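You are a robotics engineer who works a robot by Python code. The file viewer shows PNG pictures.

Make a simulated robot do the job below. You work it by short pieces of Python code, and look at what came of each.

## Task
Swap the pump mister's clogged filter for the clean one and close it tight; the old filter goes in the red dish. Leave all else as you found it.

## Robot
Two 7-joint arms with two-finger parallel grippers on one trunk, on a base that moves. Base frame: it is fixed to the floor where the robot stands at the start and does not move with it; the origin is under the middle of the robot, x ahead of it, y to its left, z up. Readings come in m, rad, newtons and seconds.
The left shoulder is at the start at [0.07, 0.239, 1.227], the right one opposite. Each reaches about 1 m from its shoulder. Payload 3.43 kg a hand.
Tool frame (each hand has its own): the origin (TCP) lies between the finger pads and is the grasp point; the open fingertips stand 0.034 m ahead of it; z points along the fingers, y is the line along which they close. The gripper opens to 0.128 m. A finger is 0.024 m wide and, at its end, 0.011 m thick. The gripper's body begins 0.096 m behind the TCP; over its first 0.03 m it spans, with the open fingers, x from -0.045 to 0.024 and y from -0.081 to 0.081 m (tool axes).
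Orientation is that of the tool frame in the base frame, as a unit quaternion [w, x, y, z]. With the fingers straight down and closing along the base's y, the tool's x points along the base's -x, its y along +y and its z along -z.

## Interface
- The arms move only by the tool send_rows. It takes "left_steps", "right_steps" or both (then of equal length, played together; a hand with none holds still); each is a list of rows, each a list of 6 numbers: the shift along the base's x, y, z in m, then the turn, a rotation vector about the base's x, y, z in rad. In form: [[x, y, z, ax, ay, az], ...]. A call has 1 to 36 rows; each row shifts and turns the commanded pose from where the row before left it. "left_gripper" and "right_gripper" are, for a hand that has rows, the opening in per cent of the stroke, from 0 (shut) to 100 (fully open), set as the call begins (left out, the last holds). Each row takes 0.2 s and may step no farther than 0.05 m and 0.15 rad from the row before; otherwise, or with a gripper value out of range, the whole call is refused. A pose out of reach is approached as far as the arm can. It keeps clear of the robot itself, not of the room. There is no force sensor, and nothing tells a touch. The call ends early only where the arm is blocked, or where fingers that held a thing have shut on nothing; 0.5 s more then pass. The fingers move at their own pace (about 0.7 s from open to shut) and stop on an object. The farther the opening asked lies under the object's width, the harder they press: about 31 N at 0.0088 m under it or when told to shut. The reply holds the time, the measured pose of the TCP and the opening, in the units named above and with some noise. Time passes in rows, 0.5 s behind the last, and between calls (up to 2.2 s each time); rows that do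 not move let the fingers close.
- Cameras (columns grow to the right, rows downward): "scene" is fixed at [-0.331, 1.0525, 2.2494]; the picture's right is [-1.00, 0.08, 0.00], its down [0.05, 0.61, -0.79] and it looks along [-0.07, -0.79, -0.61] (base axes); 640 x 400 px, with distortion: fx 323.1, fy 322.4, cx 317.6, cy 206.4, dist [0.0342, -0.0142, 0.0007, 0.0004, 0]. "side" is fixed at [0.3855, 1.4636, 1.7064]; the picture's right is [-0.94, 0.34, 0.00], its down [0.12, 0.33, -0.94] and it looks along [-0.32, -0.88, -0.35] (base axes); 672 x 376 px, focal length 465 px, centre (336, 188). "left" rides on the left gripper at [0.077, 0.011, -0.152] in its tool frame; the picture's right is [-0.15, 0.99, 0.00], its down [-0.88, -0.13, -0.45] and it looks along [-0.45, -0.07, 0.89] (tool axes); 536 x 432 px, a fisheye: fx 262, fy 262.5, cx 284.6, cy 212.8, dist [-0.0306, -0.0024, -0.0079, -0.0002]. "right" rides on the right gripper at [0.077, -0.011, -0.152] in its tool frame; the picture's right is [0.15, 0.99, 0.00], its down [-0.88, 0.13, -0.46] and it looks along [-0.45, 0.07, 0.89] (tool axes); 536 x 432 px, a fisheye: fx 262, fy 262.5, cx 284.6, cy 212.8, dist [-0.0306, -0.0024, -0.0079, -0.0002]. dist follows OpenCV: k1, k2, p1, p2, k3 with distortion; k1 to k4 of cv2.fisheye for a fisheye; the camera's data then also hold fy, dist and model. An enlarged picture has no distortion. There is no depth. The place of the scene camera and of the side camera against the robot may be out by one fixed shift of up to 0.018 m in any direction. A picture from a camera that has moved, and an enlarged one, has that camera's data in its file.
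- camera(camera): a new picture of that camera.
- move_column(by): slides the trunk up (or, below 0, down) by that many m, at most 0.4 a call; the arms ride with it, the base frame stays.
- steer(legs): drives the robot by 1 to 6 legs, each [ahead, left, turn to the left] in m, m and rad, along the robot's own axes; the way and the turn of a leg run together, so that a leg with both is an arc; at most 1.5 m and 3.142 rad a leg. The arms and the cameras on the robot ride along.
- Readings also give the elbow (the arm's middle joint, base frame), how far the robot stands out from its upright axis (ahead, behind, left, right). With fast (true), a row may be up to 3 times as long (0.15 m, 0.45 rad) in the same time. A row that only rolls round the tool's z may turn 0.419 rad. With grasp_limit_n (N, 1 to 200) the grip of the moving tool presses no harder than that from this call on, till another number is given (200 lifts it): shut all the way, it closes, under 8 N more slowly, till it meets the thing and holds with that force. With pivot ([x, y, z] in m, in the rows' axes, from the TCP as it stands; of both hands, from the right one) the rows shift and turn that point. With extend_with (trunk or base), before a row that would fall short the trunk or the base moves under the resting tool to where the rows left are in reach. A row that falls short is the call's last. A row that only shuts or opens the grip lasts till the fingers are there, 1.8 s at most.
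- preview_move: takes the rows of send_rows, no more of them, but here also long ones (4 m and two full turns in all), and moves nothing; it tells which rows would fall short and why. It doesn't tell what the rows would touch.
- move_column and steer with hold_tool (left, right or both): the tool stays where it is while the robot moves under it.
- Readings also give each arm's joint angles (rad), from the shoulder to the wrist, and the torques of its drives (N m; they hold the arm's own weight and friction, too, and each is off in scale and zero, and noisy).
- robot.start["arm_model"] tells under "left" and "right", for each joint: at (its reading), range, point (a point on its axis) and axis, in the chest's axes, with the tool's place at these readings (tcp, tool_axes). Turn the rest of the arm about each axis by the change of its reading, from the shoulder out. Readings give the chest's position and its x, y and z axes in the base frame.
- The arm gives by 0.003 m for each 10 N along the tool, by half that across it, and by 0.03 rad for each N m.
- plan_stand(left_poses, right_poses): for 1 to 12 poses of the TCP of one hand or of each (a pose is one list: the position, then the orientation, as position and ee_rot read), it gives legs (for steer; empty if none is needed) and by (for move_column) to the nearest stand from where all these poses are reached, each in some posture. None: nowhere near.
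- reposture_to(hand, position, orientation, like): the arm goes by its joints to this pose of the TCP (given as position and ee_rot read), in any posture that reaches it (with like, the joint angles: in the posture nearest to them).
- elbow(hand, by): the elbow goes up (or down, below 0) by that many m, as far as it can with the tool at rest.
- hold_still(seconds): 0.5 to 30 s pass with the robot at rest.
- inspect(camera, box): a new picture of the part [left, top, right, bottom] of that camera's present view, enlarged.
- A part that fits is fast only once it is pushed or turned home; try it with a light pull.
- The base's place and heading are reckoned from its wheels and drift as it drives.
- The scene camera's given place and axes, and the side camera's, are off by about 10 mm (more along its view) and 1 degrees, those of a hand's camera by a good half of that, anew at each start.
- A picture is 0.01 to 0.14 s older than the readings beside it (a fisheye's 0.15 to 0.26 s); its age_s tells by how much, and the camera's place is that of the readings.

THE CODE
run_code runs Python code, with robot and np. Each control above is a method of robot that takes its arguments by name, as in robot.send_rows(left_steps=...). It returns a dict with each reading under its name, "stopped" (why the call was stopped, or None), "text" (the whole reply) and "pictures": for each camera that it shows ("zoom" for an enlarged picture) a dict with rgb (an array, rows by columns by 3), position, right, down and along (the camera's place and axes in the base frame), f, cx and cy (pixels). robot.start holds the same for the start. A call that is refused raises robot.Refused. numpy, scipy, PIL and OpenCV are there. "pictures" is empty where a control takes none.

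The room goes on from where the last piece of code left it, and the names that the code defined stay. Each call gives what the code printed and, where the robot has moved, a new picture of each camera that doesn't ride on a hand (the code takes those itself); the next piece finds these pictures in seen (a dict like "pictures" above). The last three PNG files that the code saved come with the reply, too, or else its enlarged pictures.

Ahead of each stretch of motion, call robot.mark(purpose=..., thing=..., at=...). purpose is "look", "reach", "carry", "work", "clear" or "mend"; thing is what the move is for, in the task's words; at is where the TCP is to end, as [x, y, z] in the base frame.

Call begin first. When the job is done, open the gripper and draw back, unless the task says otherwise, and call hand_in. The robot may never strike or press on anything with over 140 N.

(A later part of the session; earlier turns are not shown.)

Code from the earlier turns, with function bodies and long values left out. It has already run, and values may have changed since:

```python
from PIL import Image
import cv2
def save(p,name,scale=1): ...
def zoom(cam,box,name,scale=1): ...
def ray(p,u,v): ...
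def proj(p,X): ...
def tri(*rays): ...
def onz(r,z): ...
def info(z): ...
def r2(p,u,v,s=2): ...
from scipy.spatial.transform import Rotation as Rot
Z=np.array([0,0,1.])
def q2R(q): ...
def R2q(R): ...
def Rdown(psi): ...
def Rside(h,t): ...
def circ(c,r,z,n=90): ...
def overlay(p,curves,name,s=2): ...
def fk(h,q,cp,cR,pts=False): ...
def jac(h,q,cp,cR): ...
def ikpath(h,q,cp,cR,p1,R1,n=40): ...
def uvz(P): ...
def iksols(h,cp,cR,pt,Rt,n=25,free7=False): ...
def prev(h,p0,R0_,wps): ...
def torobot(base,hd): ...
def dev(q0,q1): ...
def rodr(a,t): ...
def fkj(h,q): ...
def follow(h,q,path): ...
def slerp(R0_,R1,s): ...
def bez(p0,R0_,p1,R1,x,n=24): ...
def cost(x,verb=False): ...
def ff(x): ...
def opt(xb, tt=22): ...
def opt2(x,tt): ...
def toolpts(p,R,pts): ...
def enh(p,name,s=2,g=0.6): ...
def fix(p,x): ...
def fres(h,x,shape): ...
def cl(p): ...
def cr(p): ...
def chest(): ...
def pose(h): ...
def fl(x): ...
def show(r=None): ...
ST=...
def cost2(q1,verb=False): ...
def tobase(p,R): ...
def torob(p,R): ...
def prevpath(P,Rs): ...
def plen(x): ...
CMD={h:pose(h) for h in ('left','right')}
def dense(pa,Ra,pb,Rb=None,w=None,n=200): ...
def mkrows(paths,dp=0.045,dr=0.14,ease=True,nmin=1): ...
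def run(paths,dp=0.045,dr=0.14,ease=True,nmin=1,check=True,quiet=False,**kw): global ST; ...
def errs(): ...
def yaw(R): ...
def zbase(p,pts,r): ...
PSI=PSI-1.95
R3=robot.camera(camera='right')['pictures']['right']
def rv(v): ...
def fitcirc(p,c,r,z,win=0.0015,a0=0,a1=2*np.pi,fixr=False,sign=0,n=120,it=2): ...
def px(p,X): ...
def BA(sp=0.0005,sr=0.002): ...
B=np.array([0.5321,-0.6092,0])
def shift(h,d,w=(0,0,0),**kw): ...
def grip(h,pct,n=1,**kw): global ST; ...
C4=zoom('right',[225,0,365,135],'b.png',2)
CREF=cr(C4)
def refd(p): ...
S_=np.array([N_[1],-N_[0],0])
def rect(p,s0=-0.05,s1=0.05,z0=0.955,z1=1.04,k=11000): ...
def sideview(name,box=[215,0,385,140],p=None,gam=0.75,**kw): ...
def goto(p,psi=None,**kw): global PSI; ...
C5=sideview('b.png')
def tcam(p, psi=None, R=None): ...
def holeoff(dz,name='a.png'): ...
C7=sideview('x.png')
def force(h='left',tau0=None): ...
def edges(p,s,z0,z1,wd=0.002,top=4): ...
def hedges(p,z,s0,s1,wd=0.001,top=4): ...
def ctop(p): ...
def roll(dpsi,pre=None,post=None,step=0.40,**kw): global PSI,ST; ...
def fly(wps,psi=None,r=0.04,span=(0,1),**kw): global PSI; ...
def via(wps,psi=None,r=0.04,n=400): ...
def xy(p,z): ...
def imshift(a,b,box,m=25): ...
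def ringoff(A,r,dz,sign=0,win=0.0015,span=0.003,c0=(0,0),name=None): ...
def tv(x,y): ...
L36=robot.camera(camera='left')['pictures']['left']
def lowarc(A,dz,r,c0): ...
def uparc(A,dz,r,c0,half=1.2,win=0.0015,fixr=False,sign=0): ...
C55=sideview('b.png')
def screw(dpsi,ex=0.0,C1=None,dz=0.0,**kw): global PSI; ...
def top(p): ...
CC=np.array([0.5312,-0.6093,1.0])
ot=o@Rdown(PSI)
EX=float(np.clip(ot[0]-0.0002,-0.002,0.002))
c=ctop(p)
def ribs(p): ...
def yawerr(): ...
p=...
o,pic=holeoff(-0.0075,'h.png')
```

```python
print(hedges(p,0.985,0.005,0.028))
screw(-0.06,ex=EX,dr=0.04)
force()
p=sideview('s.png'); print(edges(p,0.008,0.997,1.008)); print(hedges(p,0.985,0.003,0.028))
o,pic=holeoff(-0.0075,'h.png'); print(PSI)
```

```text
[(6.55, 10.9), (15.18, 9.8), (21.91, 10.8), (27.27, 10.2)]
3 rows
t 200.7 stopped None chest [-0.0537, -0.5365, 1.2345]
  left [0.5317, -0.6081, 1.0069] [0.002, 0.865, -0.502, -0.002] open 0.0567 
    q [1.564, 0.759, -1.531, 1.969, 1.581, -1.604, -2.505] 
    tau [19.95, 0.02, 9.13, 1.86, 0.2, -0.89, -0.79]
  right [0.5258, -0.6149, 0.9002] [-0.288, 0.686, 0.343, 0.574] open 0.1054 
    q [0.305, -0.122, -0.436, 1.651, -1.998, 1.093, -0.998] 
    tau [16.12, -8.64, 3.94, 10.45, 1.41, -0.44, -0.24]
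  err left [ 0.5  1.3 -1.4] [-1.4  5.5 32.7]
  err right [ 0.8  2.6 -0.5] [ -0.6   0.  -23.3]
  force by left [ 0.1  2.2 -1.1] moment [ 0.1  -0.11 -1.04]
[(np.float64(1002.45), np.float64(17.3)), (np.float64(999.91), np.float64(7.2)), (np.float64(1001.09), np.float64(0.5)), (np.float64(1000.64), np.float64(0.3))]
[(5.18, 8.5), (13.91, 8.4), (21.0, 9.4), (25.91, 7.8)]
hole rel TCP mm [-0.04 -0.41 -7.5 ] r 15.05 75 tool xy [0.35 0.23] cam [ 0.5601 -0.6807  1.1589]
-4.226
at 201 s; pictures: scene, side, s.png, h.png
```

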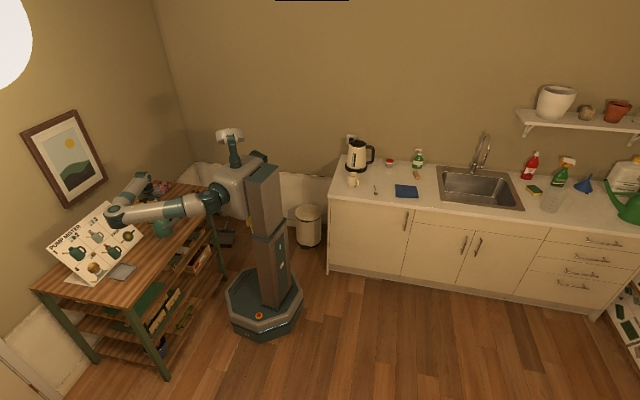

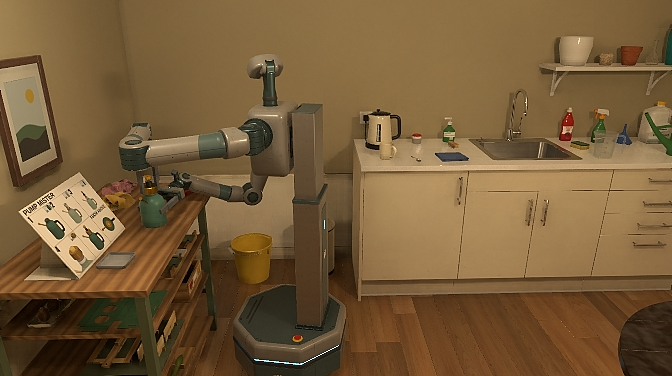

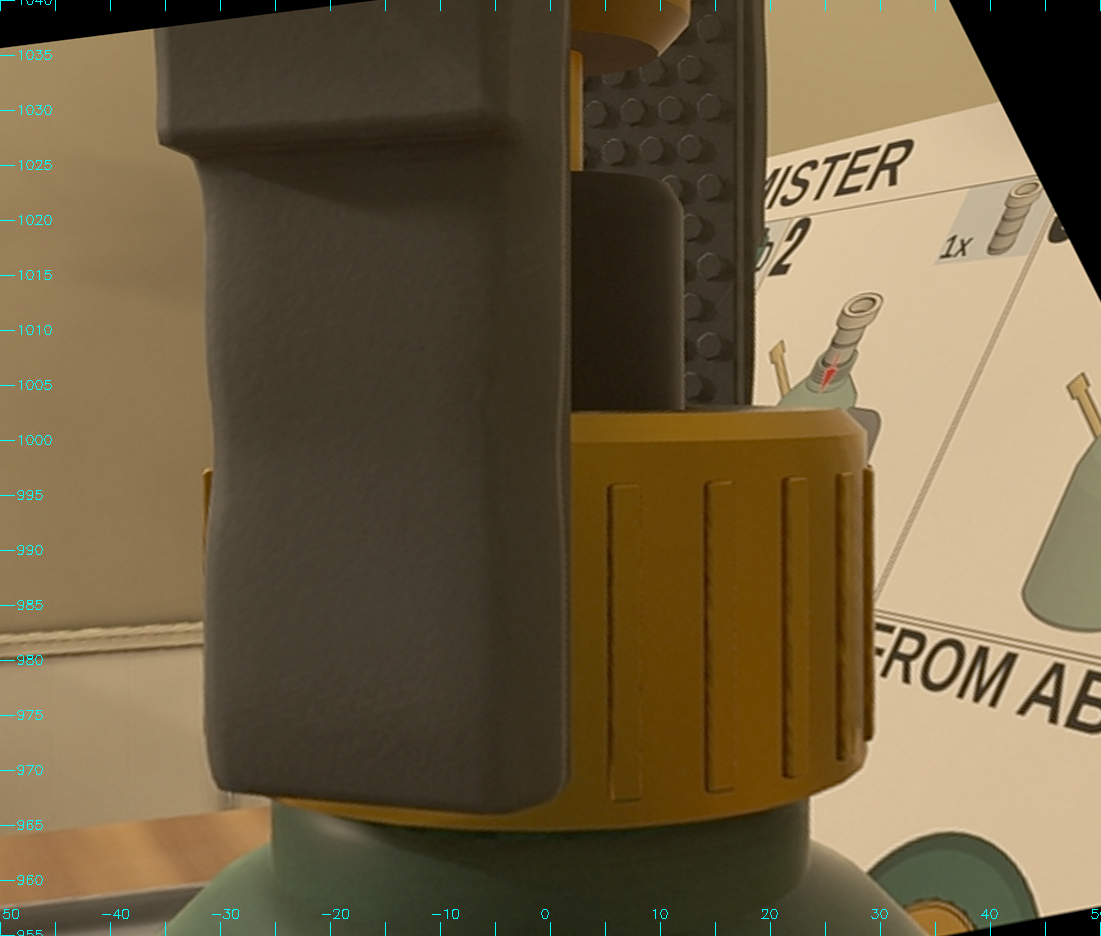

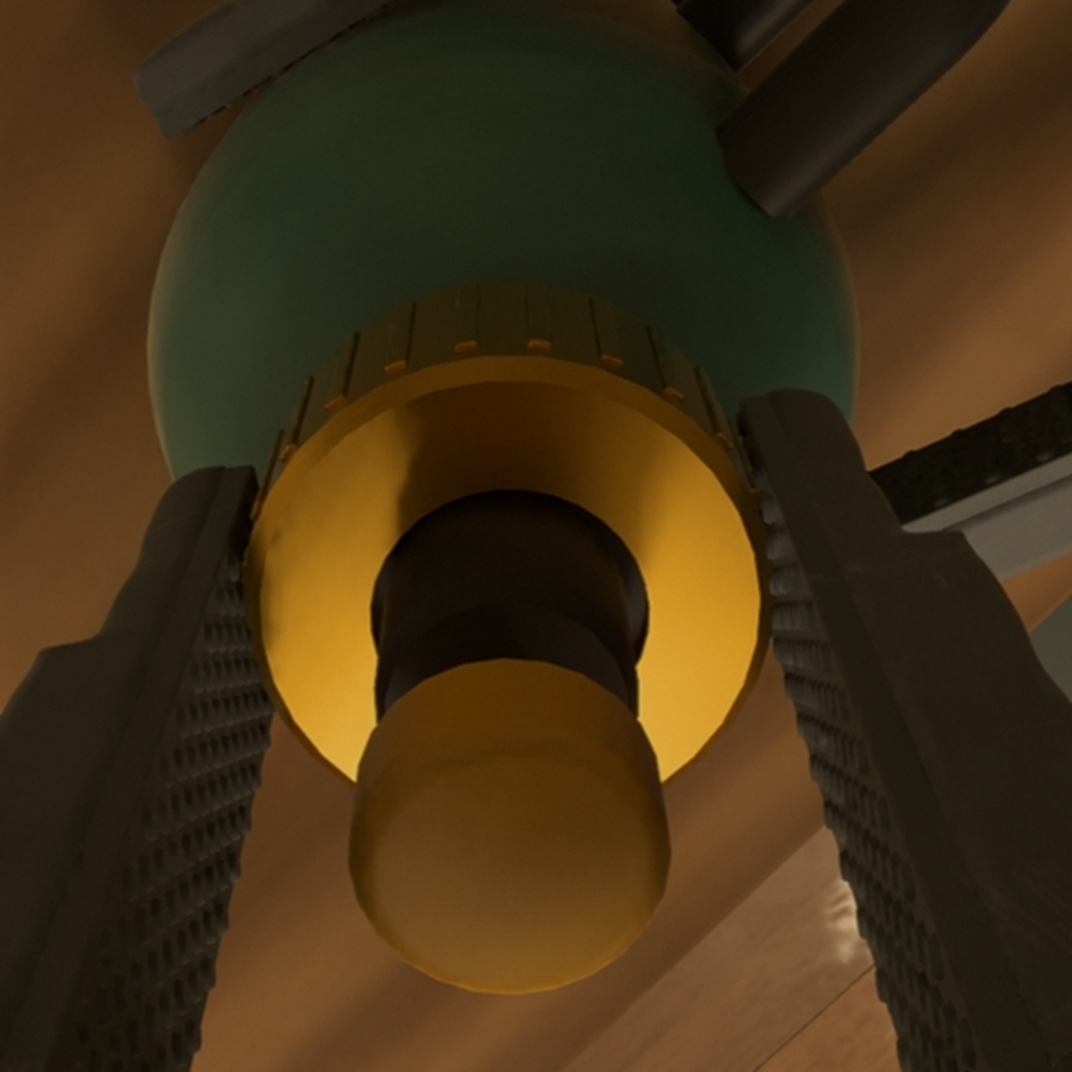

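```python
for k,v in list(globals().items()):
    if isinstance(v,dict) and 'rgb' in v:
        pos=np.array(v['position'])
        if np.linalg.norm(pos-np.array(p['position']))<0.02:
            try: print(k,np.round(pos,4),np.asarray(v['rgb']).shape,ctop(v))
            except Exception as e: print(k,'err',e)
import os,glob,time
print([(f,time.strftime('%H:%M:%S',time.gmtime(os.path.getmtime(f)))) for f in sorted(glob.glob('*.png'),key=os.path.getmtime)])
```

```text
p [ 0.4344 -0.7191  1.0026] (536, 536, 3) 1002.55
R3 [ 0.4391 -0.7281  1.002 ] (432, 536, 3) 1001.64
C3 [ 0.4391 -0.7281  1.002 ] (536, 536, 3) 1001.36
C3c err list index out of range
C4 [ 0.4366 -0.7211  1.0031] (536, 536, 3) 1002.64
CREF [ 0.4383 -0.7204  1.0052] (536, 536, 3) 1002.64
C5 [ 0.4364 -0.7211  1.0033] (536, 536, 3) 1002.64
C7 [ 0.4364 -0.7211  1.0033] (536, 536, 3) 1002.64
C8 [ 0.4363 -0.7236  1.001 ] (536, 536, 3) 1003.73
C9 [ 0.4387 -0.7203  1.0026] (536, 536, 3) 1005.64
C10 [ 0.4371 -0.7194  1.0038] (536, 536, 3) 1005.64
C11 [ 0.4373 -0.7213  1.0031] (536, 536, 3) 1005.64
C12 [ 0.4374 -0.7224  1.0017] (536, 536, 3) 1006.64
C13 [ 0.4373 -0.7204  1.0041] (536, 536, 3) 1008.64
C15 [ 0.4361 -0.7217  1.0026] (536, 536, 3) 1010.0
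C16 [ 0.4374 -0.7217  1.003 ] (536, 536, 3) 1013.0
C17 [ 0.4367 -0.7225  1.0022] (536, 536, 3) 1011.73
C18 [ 0.4374 -0.7212  1.0035] (536, 536, 3) 1011.82
C19 [ 0.4372 -0.7226  1.0015] (536, 536, 3) 1018.91
C20 [ 0.4372 -0.7226  1.0015] (536, 536, 3) 1021.09
C21 err list index out of range
C25 [ 0.4372 -0.7225  1.0014] (536, 536, 3) 999.18
C26 [ 0.4372 -0.7225  1.0014] (536, 536, 3) 1005.91
C27 [ 0.4371 -0.7225  1.0014] (536, 536, 3) 1002.45
C28 [ 0.4371 -0.7225  1.0014] (536, 536, 3) 1017.55
C29 [ 0.4371 -0.7225  1.0014] (536, 536, 3) 1008.0
C33 [ 0.4372 -0.7225  1.0014] (536, 536, 3) 1002.0
C34 [ 0.4372 -0.7225  1.0014] (536, 536, 3) 1011.73
C35 [ 0.4372 -0.7225  1.0014] (536, 536, 3) 999.36
C42 [ 0.4372 -0.7225  1.0013] (536, 536, 3) 1001.18
C43 [ 0.4372 -0.7226  1.0013] (536, 536, 3) 1014.0
C44 [ 0.4371 -0.7225  1.0013] (536, 536, 3) 1017.91
C45 [ 0.4371 -0.7226  1.0013] (536, 536, 3) 998.91
C46 [ 0.437  -0.7226  1.0013] (536, 536, 3) 1002.36
C49 [ 0.4372 -0.7226  1.0013] (536, 536, 3) 1008.18
C50 [ 0.4372 -0.7226  1.0013] (536, 536, 3) 998.18
C51 [ 0.4371 -0.7225  1.0013] (536, 536, 3) 1011.09
C52 [ 0.4371 -0.7226  1.0013] (536, 536, 3) 1002.18
C53 [ 0.4372 -0.7226  1.0013] (536, 536, 3) 1002.18
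C54 [ 0.4371 -0.7225  1.0013] (536, 536, 3) 1002.27
C55 [ 0.437  -0.7226  1.0013] (536, 536, 3) 1005.55
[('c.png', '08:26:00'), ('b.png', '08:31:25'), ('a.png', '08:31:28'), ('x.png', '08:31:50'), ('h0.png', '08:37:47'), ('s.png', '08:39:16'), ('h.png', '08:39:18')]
at 201 s; pictures: none, as the robot has not moved
```

```python
ims=[]
for q in (C4,C5,C7,p):
    im,ss,zz=rect(q,s0=-0.036,s1=0.036,z0=0.957,z1=1.008,k=11000)
    ims.append(((im/255.)**0.7*255).astype(np.uint8))
    print(edges(q,0.008,0.997,1.008)[:2],edges(q,0.003,0.960,0.967)[:1],edges(q,0.008,1.018,1.028)[:1],hedges(q,0.985,0.003,0.028))
Image.fromarray(np.vstack([np.hstack(ims[:2]),np.hstack(ims[2:])])).save('c.png')
```

```text
[(np.float64(1002.64), np.float64(20.1)), (np.float64(1000.0), np.float64(9.0))] [(np.float64(964.73), np.float64(10.2))] [(np.float64(1024.18), np.float64(36.5))] [(9.73, 6.7), (17.82, 7.6), (23.73, 10.1), (24.45, 6.1)]
[(np.float64(1002.55), np.float64(18.7)), (np.float64(999.91), np.float64(7.6))] [(np.float64(964.64), np.float64(10.0))] [(np.float64(1024.18), np.float64(37.4))] [(9.73, 6.2), (17.82, 9.0), (23.82, 8.8), (27.55, 6.8)]
[(np.float64(1002.55), np.float64(19.6)), (np.float64(999.91), np.float64(7.7))] [(np.float64(964.64), np.float64(10.5))] [(np.float64(1024.27), np.float64(6.2))] [(9.73, 7.5), (17.82, 9.2), (23.82, 9.6), (27.55, 7.4)]
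[(np.float64(1002.45), np.float64(17.3)), (np.float64(999.91), np.float64(7.2))] [(np.float64(964.64), np.float64(9.5))] [(np.float64(1024.18), np.float64(3.0))] [(5.18, 8.5), (13.91, 8.4), (21.0, 9.4), (25.91, 7.8)]
at 201 s; pictures: c.png
```

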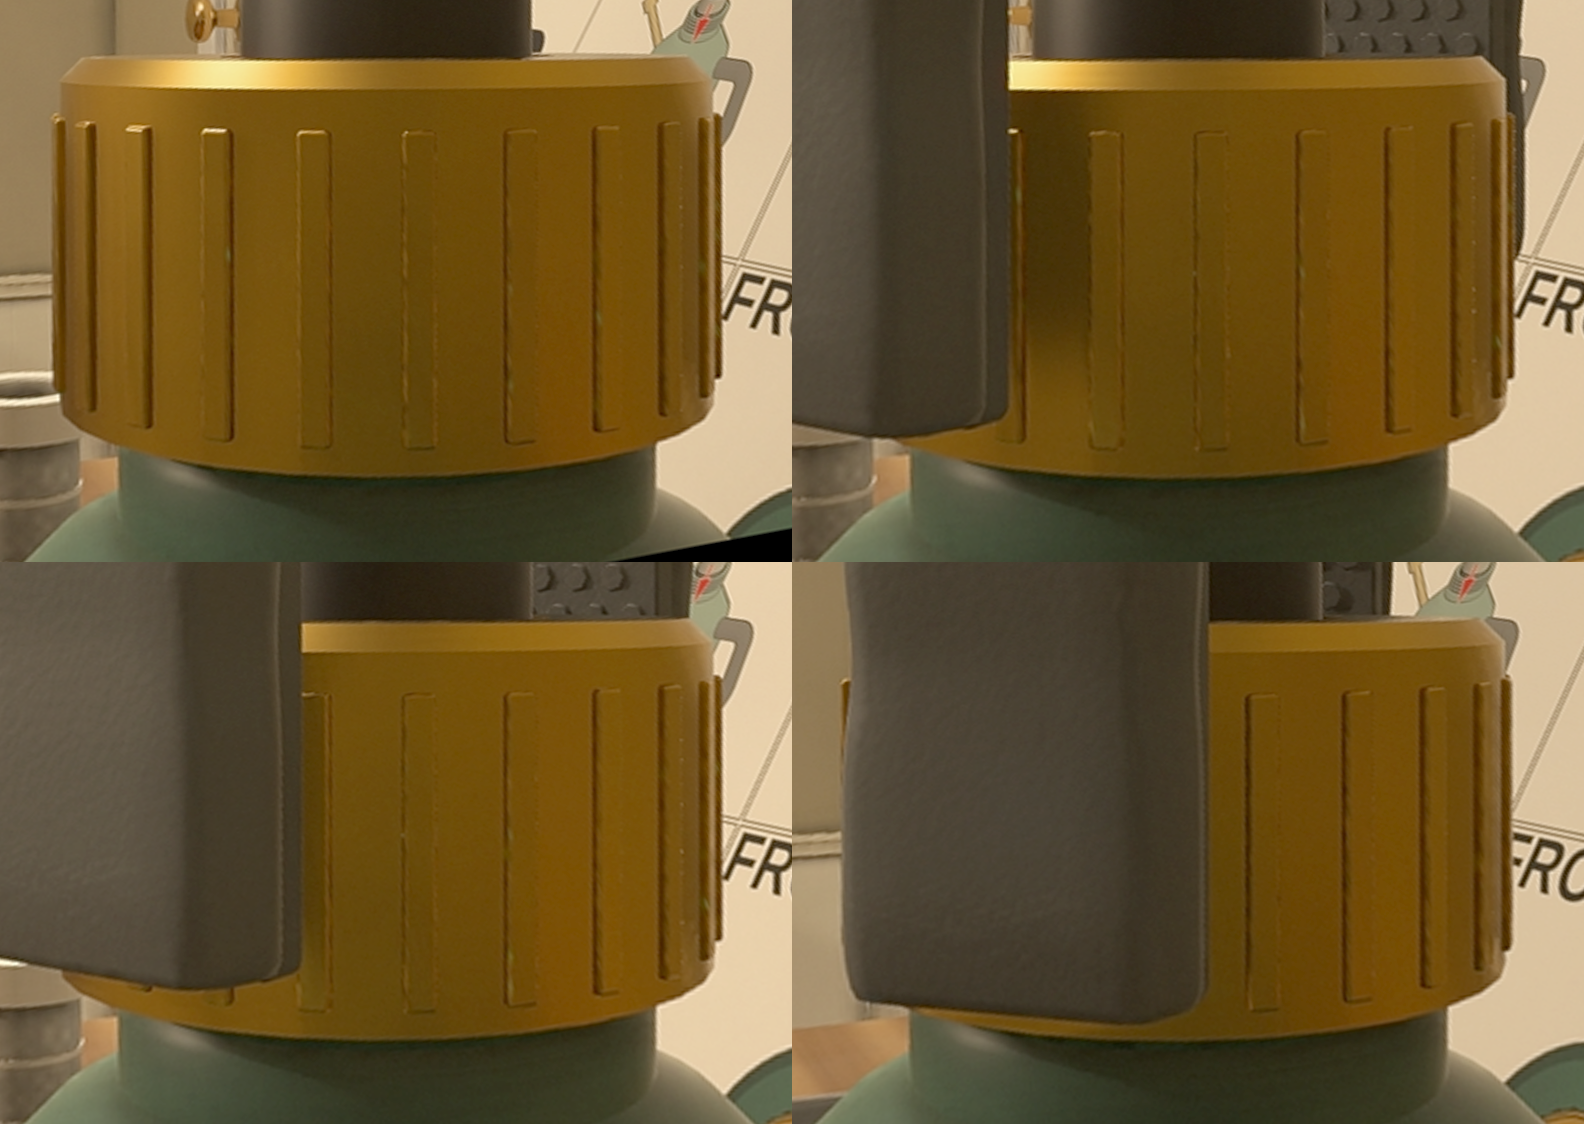

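```python
robot.mark(purpose='work',thing="pump mister's screw collar",at=fl(CMD['left'][0]+Z*0.002))
screw(+0.05,ex=EX,dr=0.03,dz=0.002)
force()
p=sideview('s.png'); print(edges(p,0.008,0.997,1.008)[:2]); print(hedges(p,0.985,0.003,0.028))
pic=zoom('left',[215,130,365,270],'h.png',2)
```

```text
3 rows
t 201.6 stopped None chest [-0.0539, -0.537, 1.2328]
  left [0.5312, -0.6097, 1.0074] [0.001, 0.868, -0.497, -0.001] open 0.0567 
    q [1.564, 0.761, -1.529, 1.969, 1.581, -1.606, -2.491] 
    tau [23.47, 2.35, 8.92, 0.28, 0.09, -0.83, 0.25]
  right [0.5263, -0.6164, 0.8995] [-0.293, 0.682, 0.349, 0.572] open 0.1054 
    q [0.316, -0.12, -0.436, 1.639, -1.981, 1.107, -1.009] 
    tau [16.14, -7.32, 3.53, 9.54, 1.38, -0.05, -0.08]
  err left [-0.  -0.3 -3. ] [-0.7  2.7 -5.6]
  err right [ 1.3  1.1 -1.2] [ 0.3 -1.8 -5.4]
  force by left [1.2 2.9 1.1] moment [-0.1   0.07 -0.01]
[(np.float64(1002.55), np.float64(19.1)), (np.float64(999.91), np.float64(8.2))]
[(4.91, 8.5), (5.45, 8.1), (13.73, 10.4), (20.82, 10.1)]
at 202 s; pictures: scene, side, s.png, h.png
```

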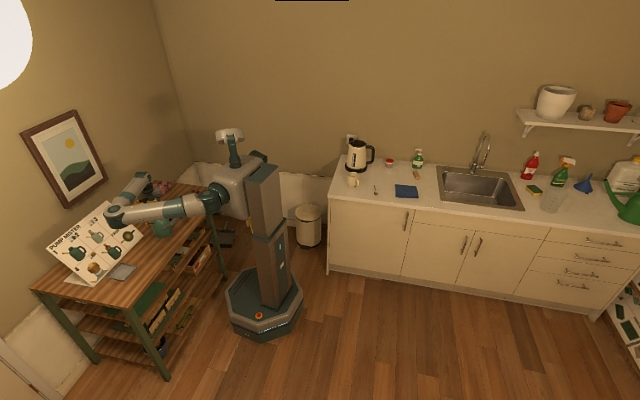

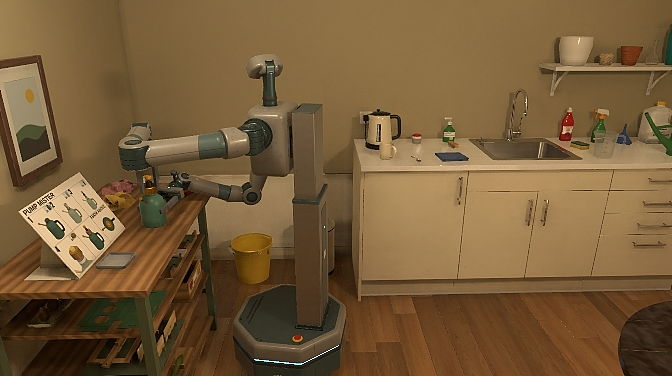

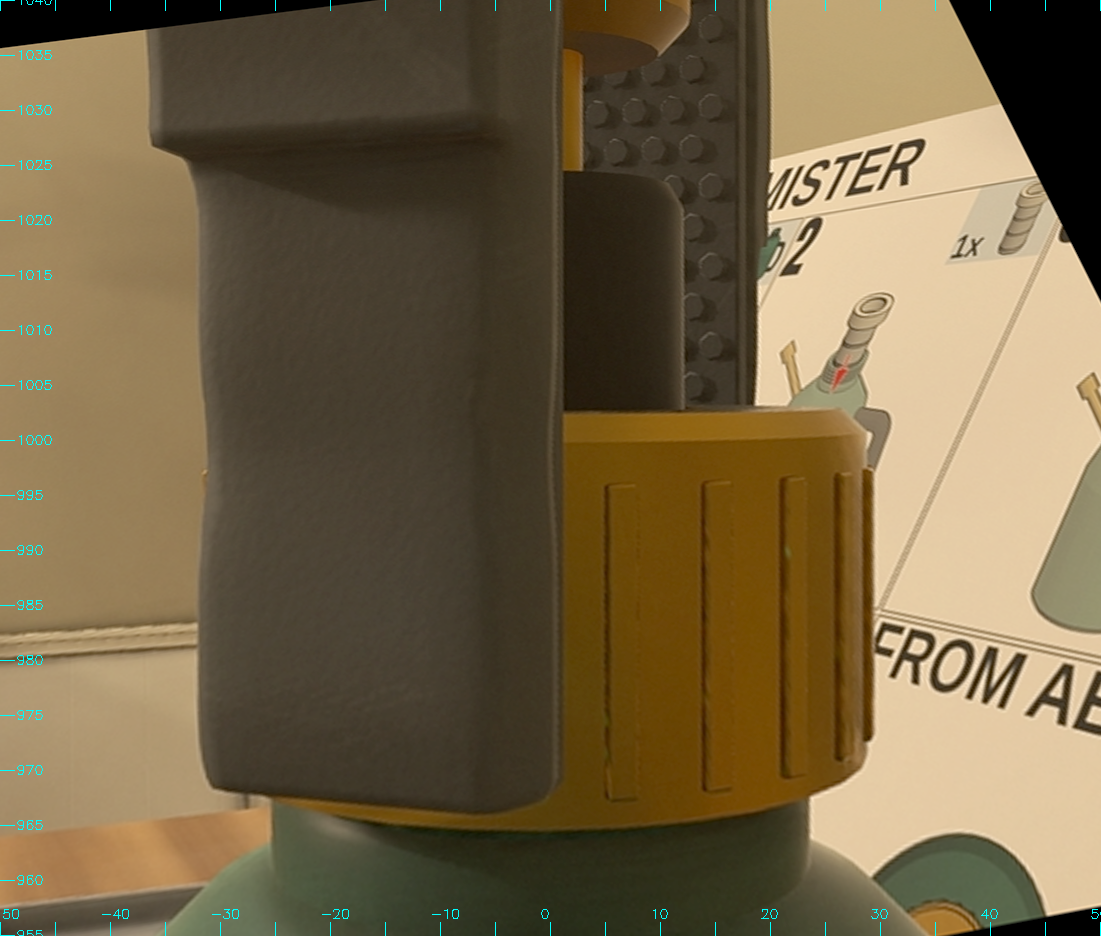

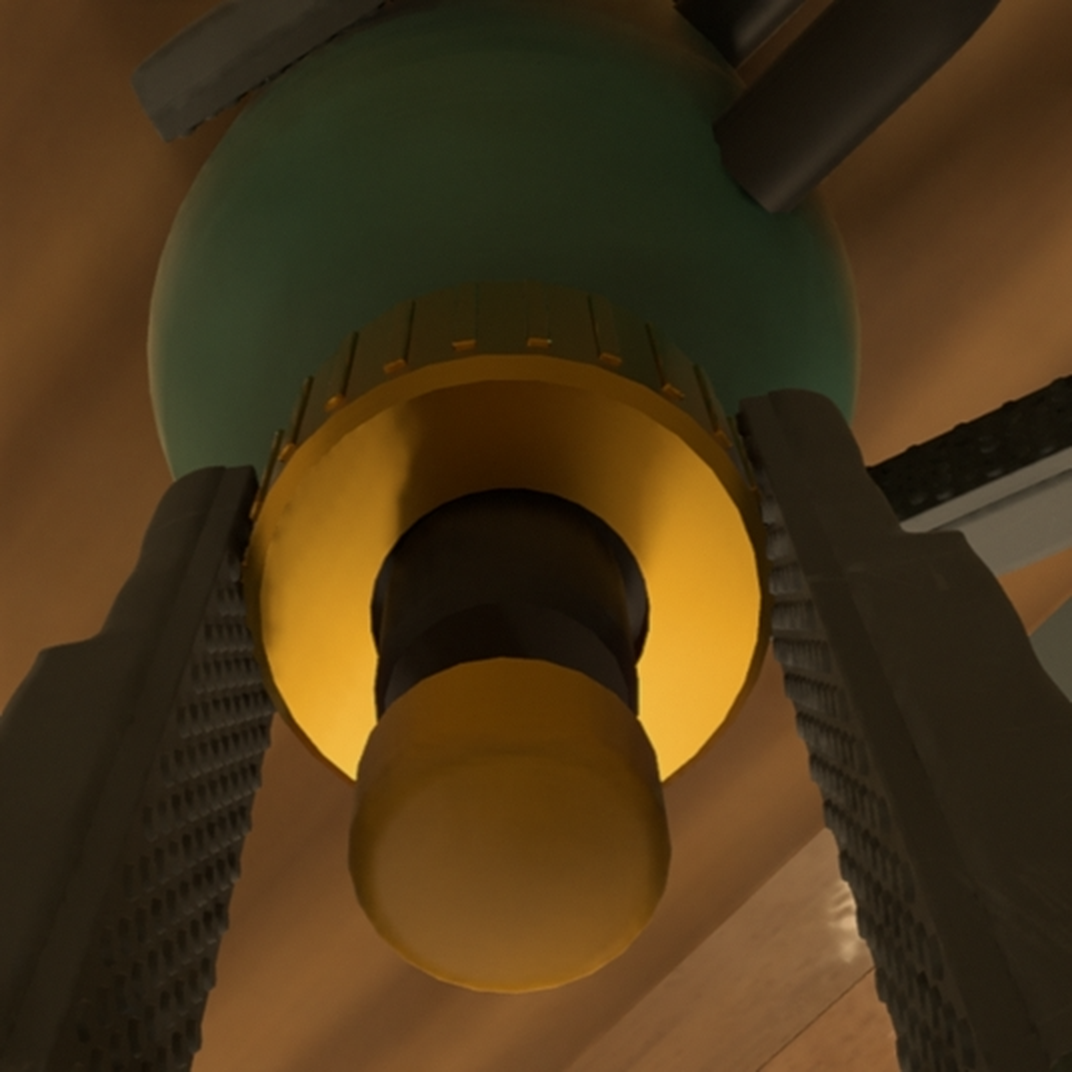

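```python
p2=robot.inspect(camera='right',box=[215,0,385,140])['pictures']['zoom']
full=robot.camera(camera='right')['pictures']['right']
print(p2.get('age_s'),hedges(p2,0.985,0.003,0.028))
Image.fromarray(np.hstack([np.asarray(q['rgb']).astype(np.uint8) for q in (C5,C55,p2)])).save('c.png')
Image.fromarray(np.hstack([np.asarray(q['rgb']).astype(np.uint8) for q in (R3,full)])).resize((1608,648)).save('b.png')
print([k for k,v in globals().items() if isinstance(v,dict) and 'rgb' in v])
```

```text
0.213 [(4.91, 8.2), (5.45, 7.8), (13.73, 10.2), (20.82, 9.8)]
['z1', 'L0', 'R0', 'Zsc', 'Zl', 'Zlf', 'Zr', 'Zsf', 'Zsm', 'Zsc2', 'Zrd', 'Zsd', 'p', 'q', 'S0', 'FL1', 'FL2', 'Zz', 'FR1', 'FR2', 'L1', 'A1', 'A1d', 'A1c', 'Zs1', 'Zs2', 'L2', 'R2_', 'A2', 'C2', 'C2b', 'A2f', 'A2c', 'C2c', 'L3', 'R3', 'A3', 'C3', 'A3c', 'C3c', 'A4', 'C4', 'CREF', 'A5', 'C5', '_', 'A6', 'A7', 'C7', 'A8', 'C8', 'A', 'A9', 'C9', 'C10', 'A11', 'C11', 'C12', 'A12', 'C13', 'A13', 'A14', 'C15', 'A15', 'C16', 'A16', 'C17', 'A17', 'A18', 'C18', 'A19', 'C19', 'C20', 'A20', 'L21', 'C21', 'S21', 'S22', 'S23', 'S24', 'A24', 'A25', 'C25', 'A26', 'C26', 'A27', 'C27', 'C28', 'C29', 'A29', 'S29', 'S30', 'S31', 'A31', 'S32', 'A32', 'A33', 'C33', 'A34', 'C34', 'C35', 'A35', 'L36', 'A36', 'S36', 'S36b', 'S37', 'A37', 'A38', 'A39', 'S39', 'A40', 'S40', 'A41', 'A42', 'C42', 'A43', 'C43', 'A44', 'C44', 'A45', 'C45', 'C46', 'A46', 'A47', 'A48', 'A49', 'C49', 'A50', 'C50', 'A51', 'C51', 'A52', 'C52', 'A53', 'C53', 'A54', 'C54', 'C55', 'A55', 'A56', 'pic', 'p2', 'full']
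at 202 s; pictures: c.png, b.png
```

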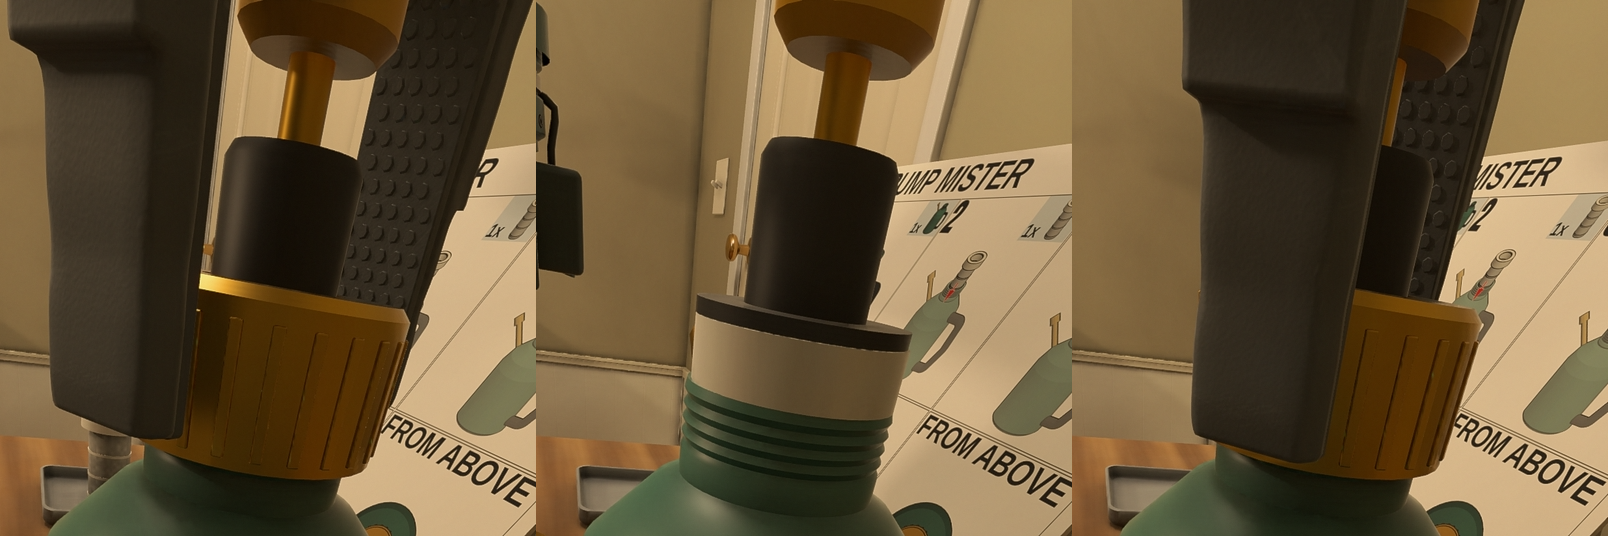

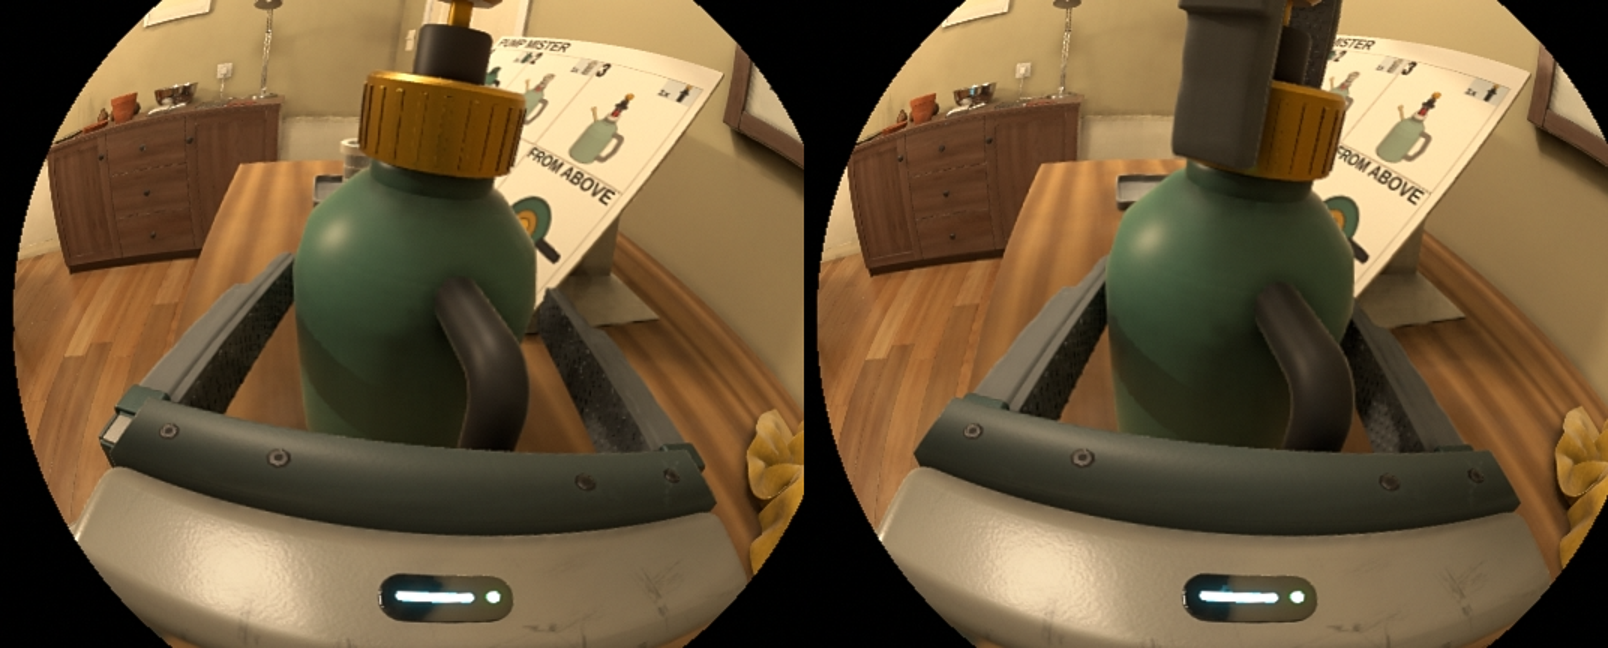

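```python
from scipy.ndimage import gaussian_filter1d
def prof(q,pts_s,pts_z):
    uv=proj(refd(q),B+pts_s.reshape(-1,1)*S_+pts_z.reshape(-1,1)*Z).reshape(*pts_s.shape,2).astype(np.float32)
    g=(np.asarray(q['rgb']).astype(np.float32))[...,0]
    return cv2.remap(g,uv[...,0],uv[...,1],cv2.INTER_CUBIC)
def sub(q,a,b,axis):
    # a: positions along the edge, b: scan range across it (mm)
    t=np.arange(b[0],b[1],0.02); A_,T_=np.meshgrid(a,t,indexing='ij')
    P=prof(q,A_/1e3,T_/1e3) if axis=='z' else prof(q,T_/1e3,A_/1e3)
    G=np.abs(gaussian_filter1d(P,10,axis=1,order=1)); out=[]
    for g in G:
        i=np.argmax(g); w=np.clip(g[max(0,i-25):i+26]-0.5*g[i],0,None); out.append((t[max(0,i-25):i+26]*w).sum()/w.sum())
    return np.array(out)
for n,q in (('C4',C4),('CREF',CREF),('C5',C5),('C7',C7),('now',p),('now2',p2)):
    tp=sub(q,np.arange(3,10,.2),(1001.6,1003.0),'z').mean()
    ch=sub(q,np.arange(3,20,.2),(999.2,1000.8),'z').mean()
    bt=sub(q,np.arange(-5,8,.2),(963.6,965.8),'z').mean()
    nr=sub(q,np.arange(963.5,966.5,.2),(22,25),'s').mean()
    cr=sub(q,np.arange(976,990,.2),(29.1,30.5),'s').mean()
    sr=sub(q,np.arange(25,29.5,.2),(958,963.5),'z').mean()
    sl=sub(q,np.arange(-38,-35,.2),(953,959.5),'z').mean()
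    print(n,'top %.3f chamfer %.3f bottom %.3f | neckR %.3f collarR %.3f shoulderR %.3f shoulderL %.3f | bottom-shR %.3f'%(tp,ch,bt,nr,cr,sr,sl,bt-sr))
```

```text
C4 top 1002.613 chamfer 1000.056 bottom 964.763 | neckR 23.576 collarR 29.645 shoulderR 960.018 shoulderL 954.870 | bottom-shR 4.745
CREF top 1002.613 chamfer 1000.056 bottom 964.763 | neckR 23.576 collarR 29.645 shoulderR 960.018 shoulderL 954.870 | bottom-shR 4.745
C5 top 1002.574 chamfer 999.993 bottom 964.647 | neckR 23.602 collarR 29.792 shoulderR 961.705 shoulderL 954.921 | bottom-shR 2.942
C7 top 1002.566 chamfer 999.989 bottom 964.647 | neckR 23.598 collarR 29.663 shoulderR 961.701 shoulderL 954.928 | bottom-shR 2.946
now top 1002.538 chamfer 999.952 bottom 964.615 | neckR 23.540 collarR 29.541 shoulderR 961.743 shoulderL 958.927 | bottom-shR 2.872
now2 top 1002.538 chamfer 999.954 bottom 964.617 | neckR 23.540 collarR 29.541 shoulderR 961.744 shoulderL 958.927 | bottom-shR 2.873
at 202 s; pictures: none, as the robot has not moved
```

```python
pl,Rl=CMD['left']; pr,Rr=CMD['right']
LEND=np.array([0.475,-0.53,1.18])
P,S=via([xy(pl,1.15),LEND],r=0.05)
DPS=1.5; Sy=np.clip((S-0.1)/0.9,0,1)[:,None]
rowsL=mkrows({'left':(P,Rot.from_rotvec(DPS*Sy*Z)*Rot.from_matrix(Rl))},0.03,0.14,True,1)['left_steps']
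zt=Rr[:,2]; t=np.linspace(0,1,201)[:,None]
a,b,c=pr,pr-0.09*zt,pr-0.17*zt+0.09*Z
PR=(1-t)**2*a+2*t*(1-t)*b+t*t*c
rowsR=mkrows({'right':(PR,Rot.from_rotvec(0*t*Z)*Rot.from_matrix(Rr))},0.025,0.14,True,1)['right_steps']
rowsR=[[0]*6]*4+list(rowsR); N=max(len(rowsL),len(rowsR))
rowsL=list(rowsL)+[[0]*6]*(N-len(rowsL)); rowsR=rowsR+[[0]*6]*(N-len(rowsR))
print(N,c); print(np.round(np.cumsum(rowsL,0),3)); print(np.round(np.cumsum(rowsR,0),3)[:,:3])
print(robot.preview_move(left_steps=rowsL,right_steps=rowsR)['text'])
print({k:v for k,v in ST.items() if 'elbow' in k})
```

```text
14 [ 0.42793198 -0.75385087  1.02043882]
[[ 0.000e+00  0.000e+00  1.400e-02  0.000e+00  0.000e+00  0.000e+00]
 [ 0.000e+00  0.000e+00  3.600e-02  0.000e+00  0.000e+00  9.400e-02]
 [ 0.000e+00  0.000e+00  5.400e-02  0.000e+00  0.000e+00  2.280e-01]
 [ 0.000e+00  0.000e+00  7.300e-02  0.000e+00  0.000e+00  3.620e-01]
 [-0.000e+00  0.000e+00  9.100e-02  0.000e+00  0.000e+00  4.960e-01]
 [-1.000e-03  2.000e-03  1.090e-01  0.000e+00  0.000e+00  6.300e-01]
 [-5.000e-03  7.000e-03  1.260e-01  0.000e+00  0.000e+00  7.640e-01]
 [-1.200e-02  1.700e-02  1.400e-01  0.000e+00  0.000e+00  8.970e-01]
 [-2.100e-02  3.000e-02  1.500e-01  0.000e+00  0.000e+00  1.031e+00]
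 [-3.100e-02  4.400e-02  1.560e-01  0.000e+00  0.000e+00  1.165e+00]
 [-4.100e-02  5.800e-02  1.620e-01  0.000e+00  0.000e+00  1.299e+00]
 [-5.100e-02  7.200e-02  1.670e-01  0.000e+00  0.000e+00  1.433e+00]
 [-5.600e-02  7.900e-02  1.700e-01  0.000e+00  0.000e+00  1.500e+00]
 [-5.600e-02  7.900e-02  1.700e-01  0.000e+00  0.000e+00  1.500e+00]]
[[ 0.     0.     0.   ]
 [ 0.     0.     0.   ]
 [ 0.     0.     0.   ]
 [ 0.     0.     0.   ]
 [-0.007 -0.009  0.002]
 [-0.02  -0.028  0.009]
 [-0.032 -0.045  0.019]
 [-0.044 -0.061  0.031]
 [-0.055 -0.077  0.044]
 [-0.065 -0.092  0.059]
 [-0.075 -0.105  0.075]
 [-0.084 -0.118  0.093]
 [-0.093 -0.131  0.111]
 [-0.097 -0.136  0.12 ]]
every row is in reach
{'left_elbow': [0.5355, -0.2684, 1.233], 'right_elbow': [0.0644, -0.7962, 0.8381]}
at 202 s; pictures: scene, side
```

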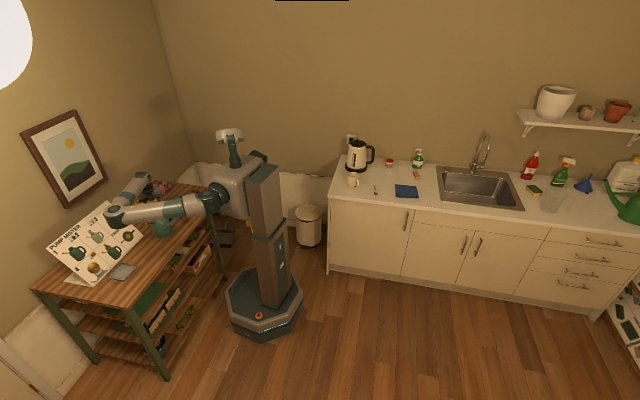

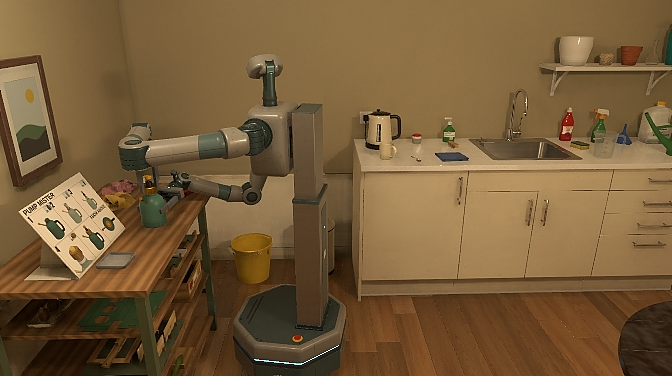

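```python
z_=zoom('scene',[95,150,215,240],'a.png',2)
z_=zoom('side',[90,150,230,240],'b.png',2)
Image.fromarray(np.asarray(L36['rgb']).astype(np.uint8)).resize((1072,864)).save('c.png')
```

```text
at 202 s; pictures: a.png, b.png, c.png
```

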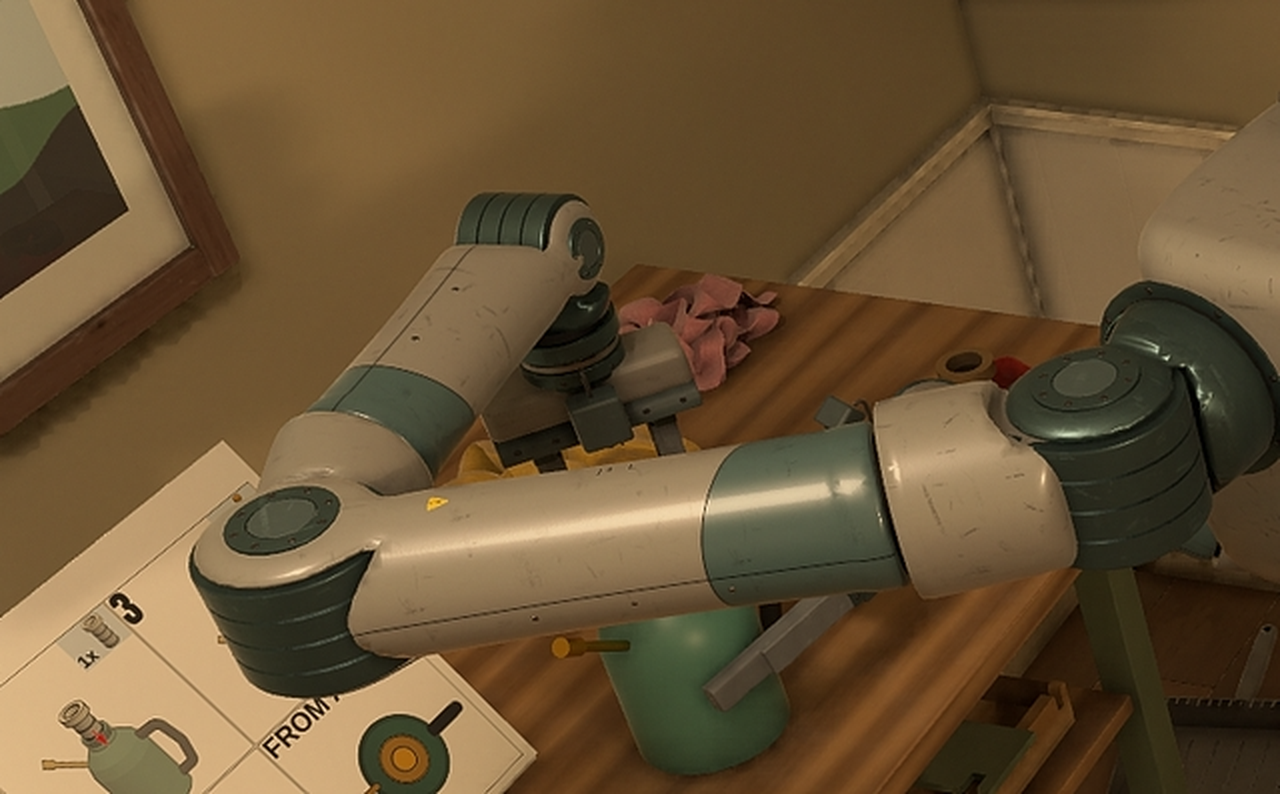

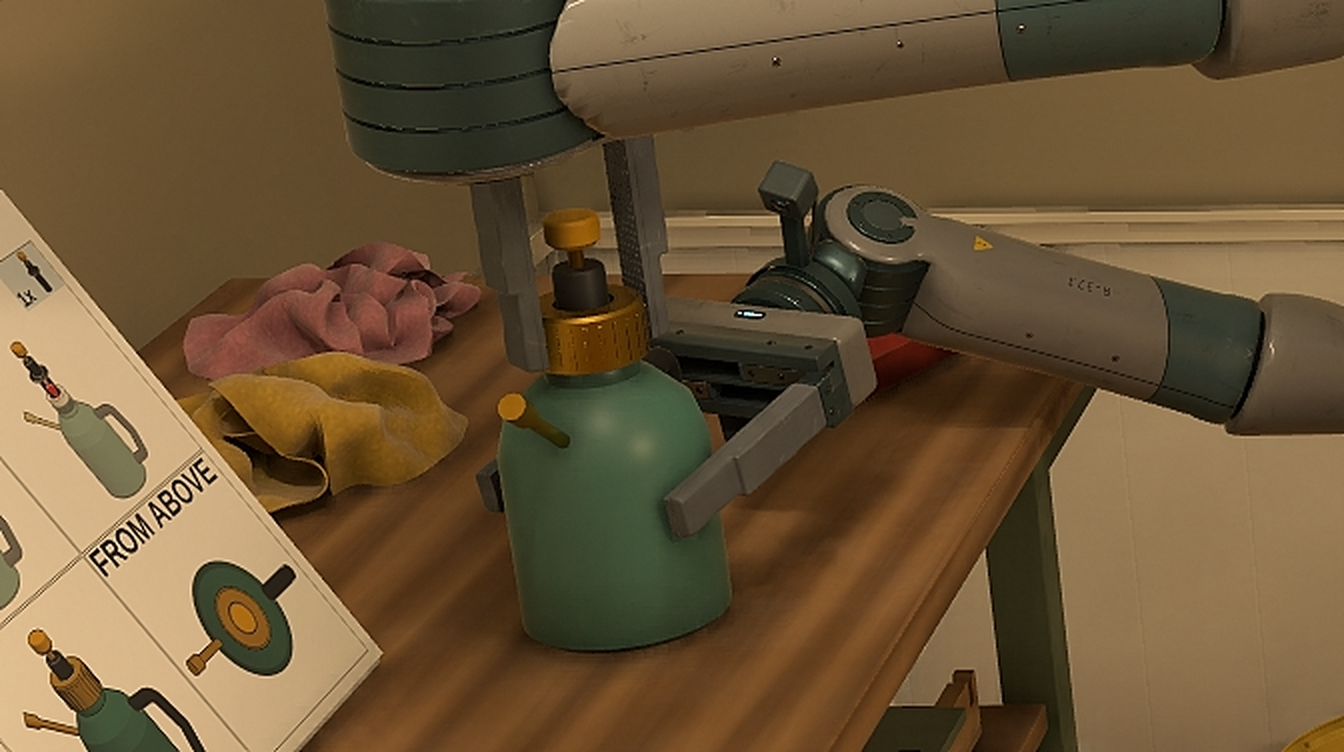

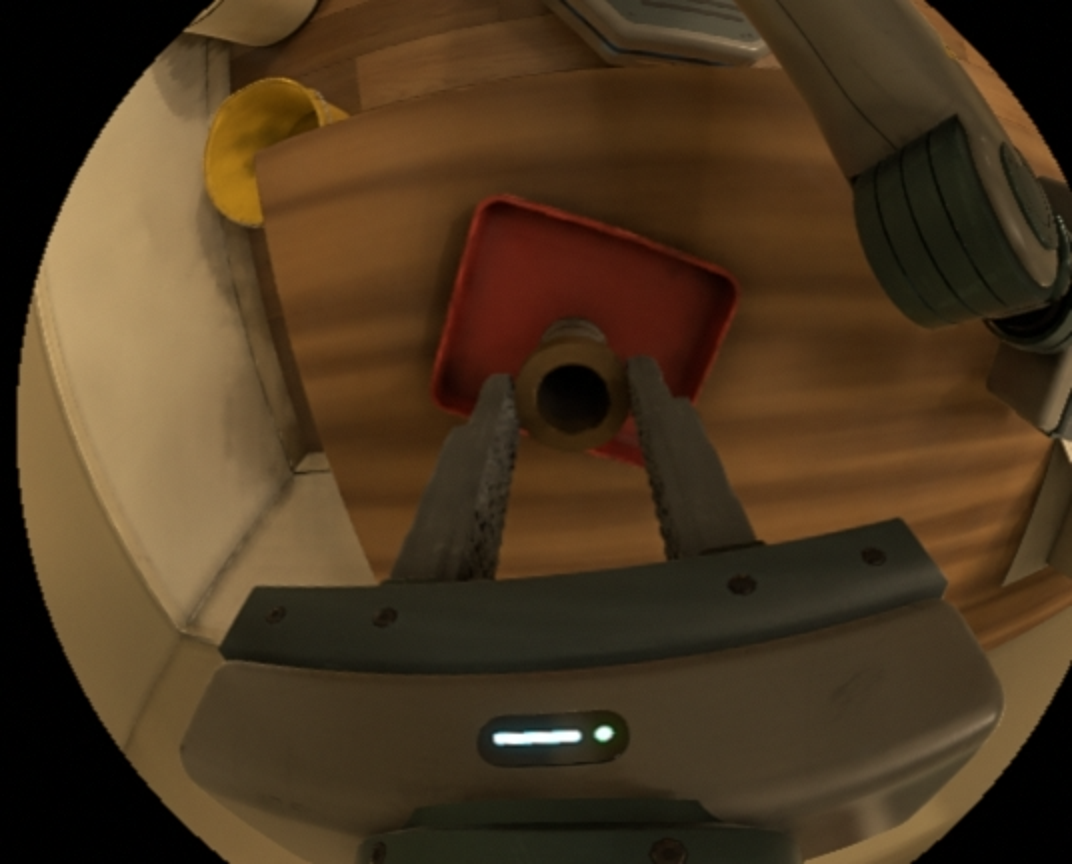

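```python
robot.mark(purpose='clear',thing="pump mister",at=fl(LEND))
grip('left',65)
ST=robot.send_rows(left_steps=rowsL,right_steps=rowsR,right_gripper=100)
PSI+=DPS; CMD['left']=(LEND,rv(Z*DPS)@Rl); CMD['right']=(c,Rr); show(); errs()
fl_=robot.camera(camera='left')['pictures']['left']; fr_=robot.camera(camera='right')['pictures']['right']
Image.fromarray(np.hstack([np.asarray(q['rgb']).astype(np.uint8) for q in (fl_,fr_)])).resize((1608,648)).save('a.png')
z_=zoom('scene',[40,165,220,300],'b.png',2)
z_=zoom('side',[90,160,230,280],'c.png',2)
```

```text
t 202.7 stopped None chest [-0.054, -0.5366, 1.2328]
  left [0.5308, -0.6079, 1.0076] [0.001, 0.868, -0.497, -0.002] open 0.0834 
    q [1.564, 0.761, -1.527, 1.969, 1.583, -1.606, -2.491] 
    tau [24.01, -0.94, 9.74, 1.38, 0.29, -0.37, 0.24]
  right [0.5248, -0.6175, 0.8996] [-0.294, 0.682, 0.352, 0.57] open 0.1054 
    q [0.319, -0.117, -0.436, 1.635, -1.974, 1.112, -1.012] 
    tau [15.59, -8.94, 3.12, 9.22, 1.61, -0.63, -0.35]
  err left [-0.4  1.5 -2.8] [ 0.2  4.5 -5.6]
  err right [-0.2  0.  -1.1] [-3.1 -0.2  1. ]
t 206.0 stopped None chest [-0.0547, -0.5369, 1.2263]
  left [0.4746, -0.5306, 1.1788] [-0.001, 0.974, 0.229, -0.001] open 0.0834 
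    q [1.93, 0.897, -1.456, 2.115, 1.974, -1.784, -0.925] 
    tau [18.83, -3.58, 7.56, -2.34, 0.38, -0.42, 0.28]
  right [0.4286, -0.752, 1.0196] [-0.294, 0.683, 0.351, 0.569] open 0.128 
    q [0.38, 0.126, -0.237, 2.053, -1.792, 1.353, -0.66] 
    tau [16.26, -0.21, 4.98, 6.07, 0.94, -0.56, -0.13]
  err left [-0.4 -0.6 -1.2] [ 1.5  2.4 -3.8]
  err right [ 0.7  1.9 -0.8] [-3.3  2.9 -0.5]
at 206 s; pictures: scene, side, a.png, b.png, c.png
```

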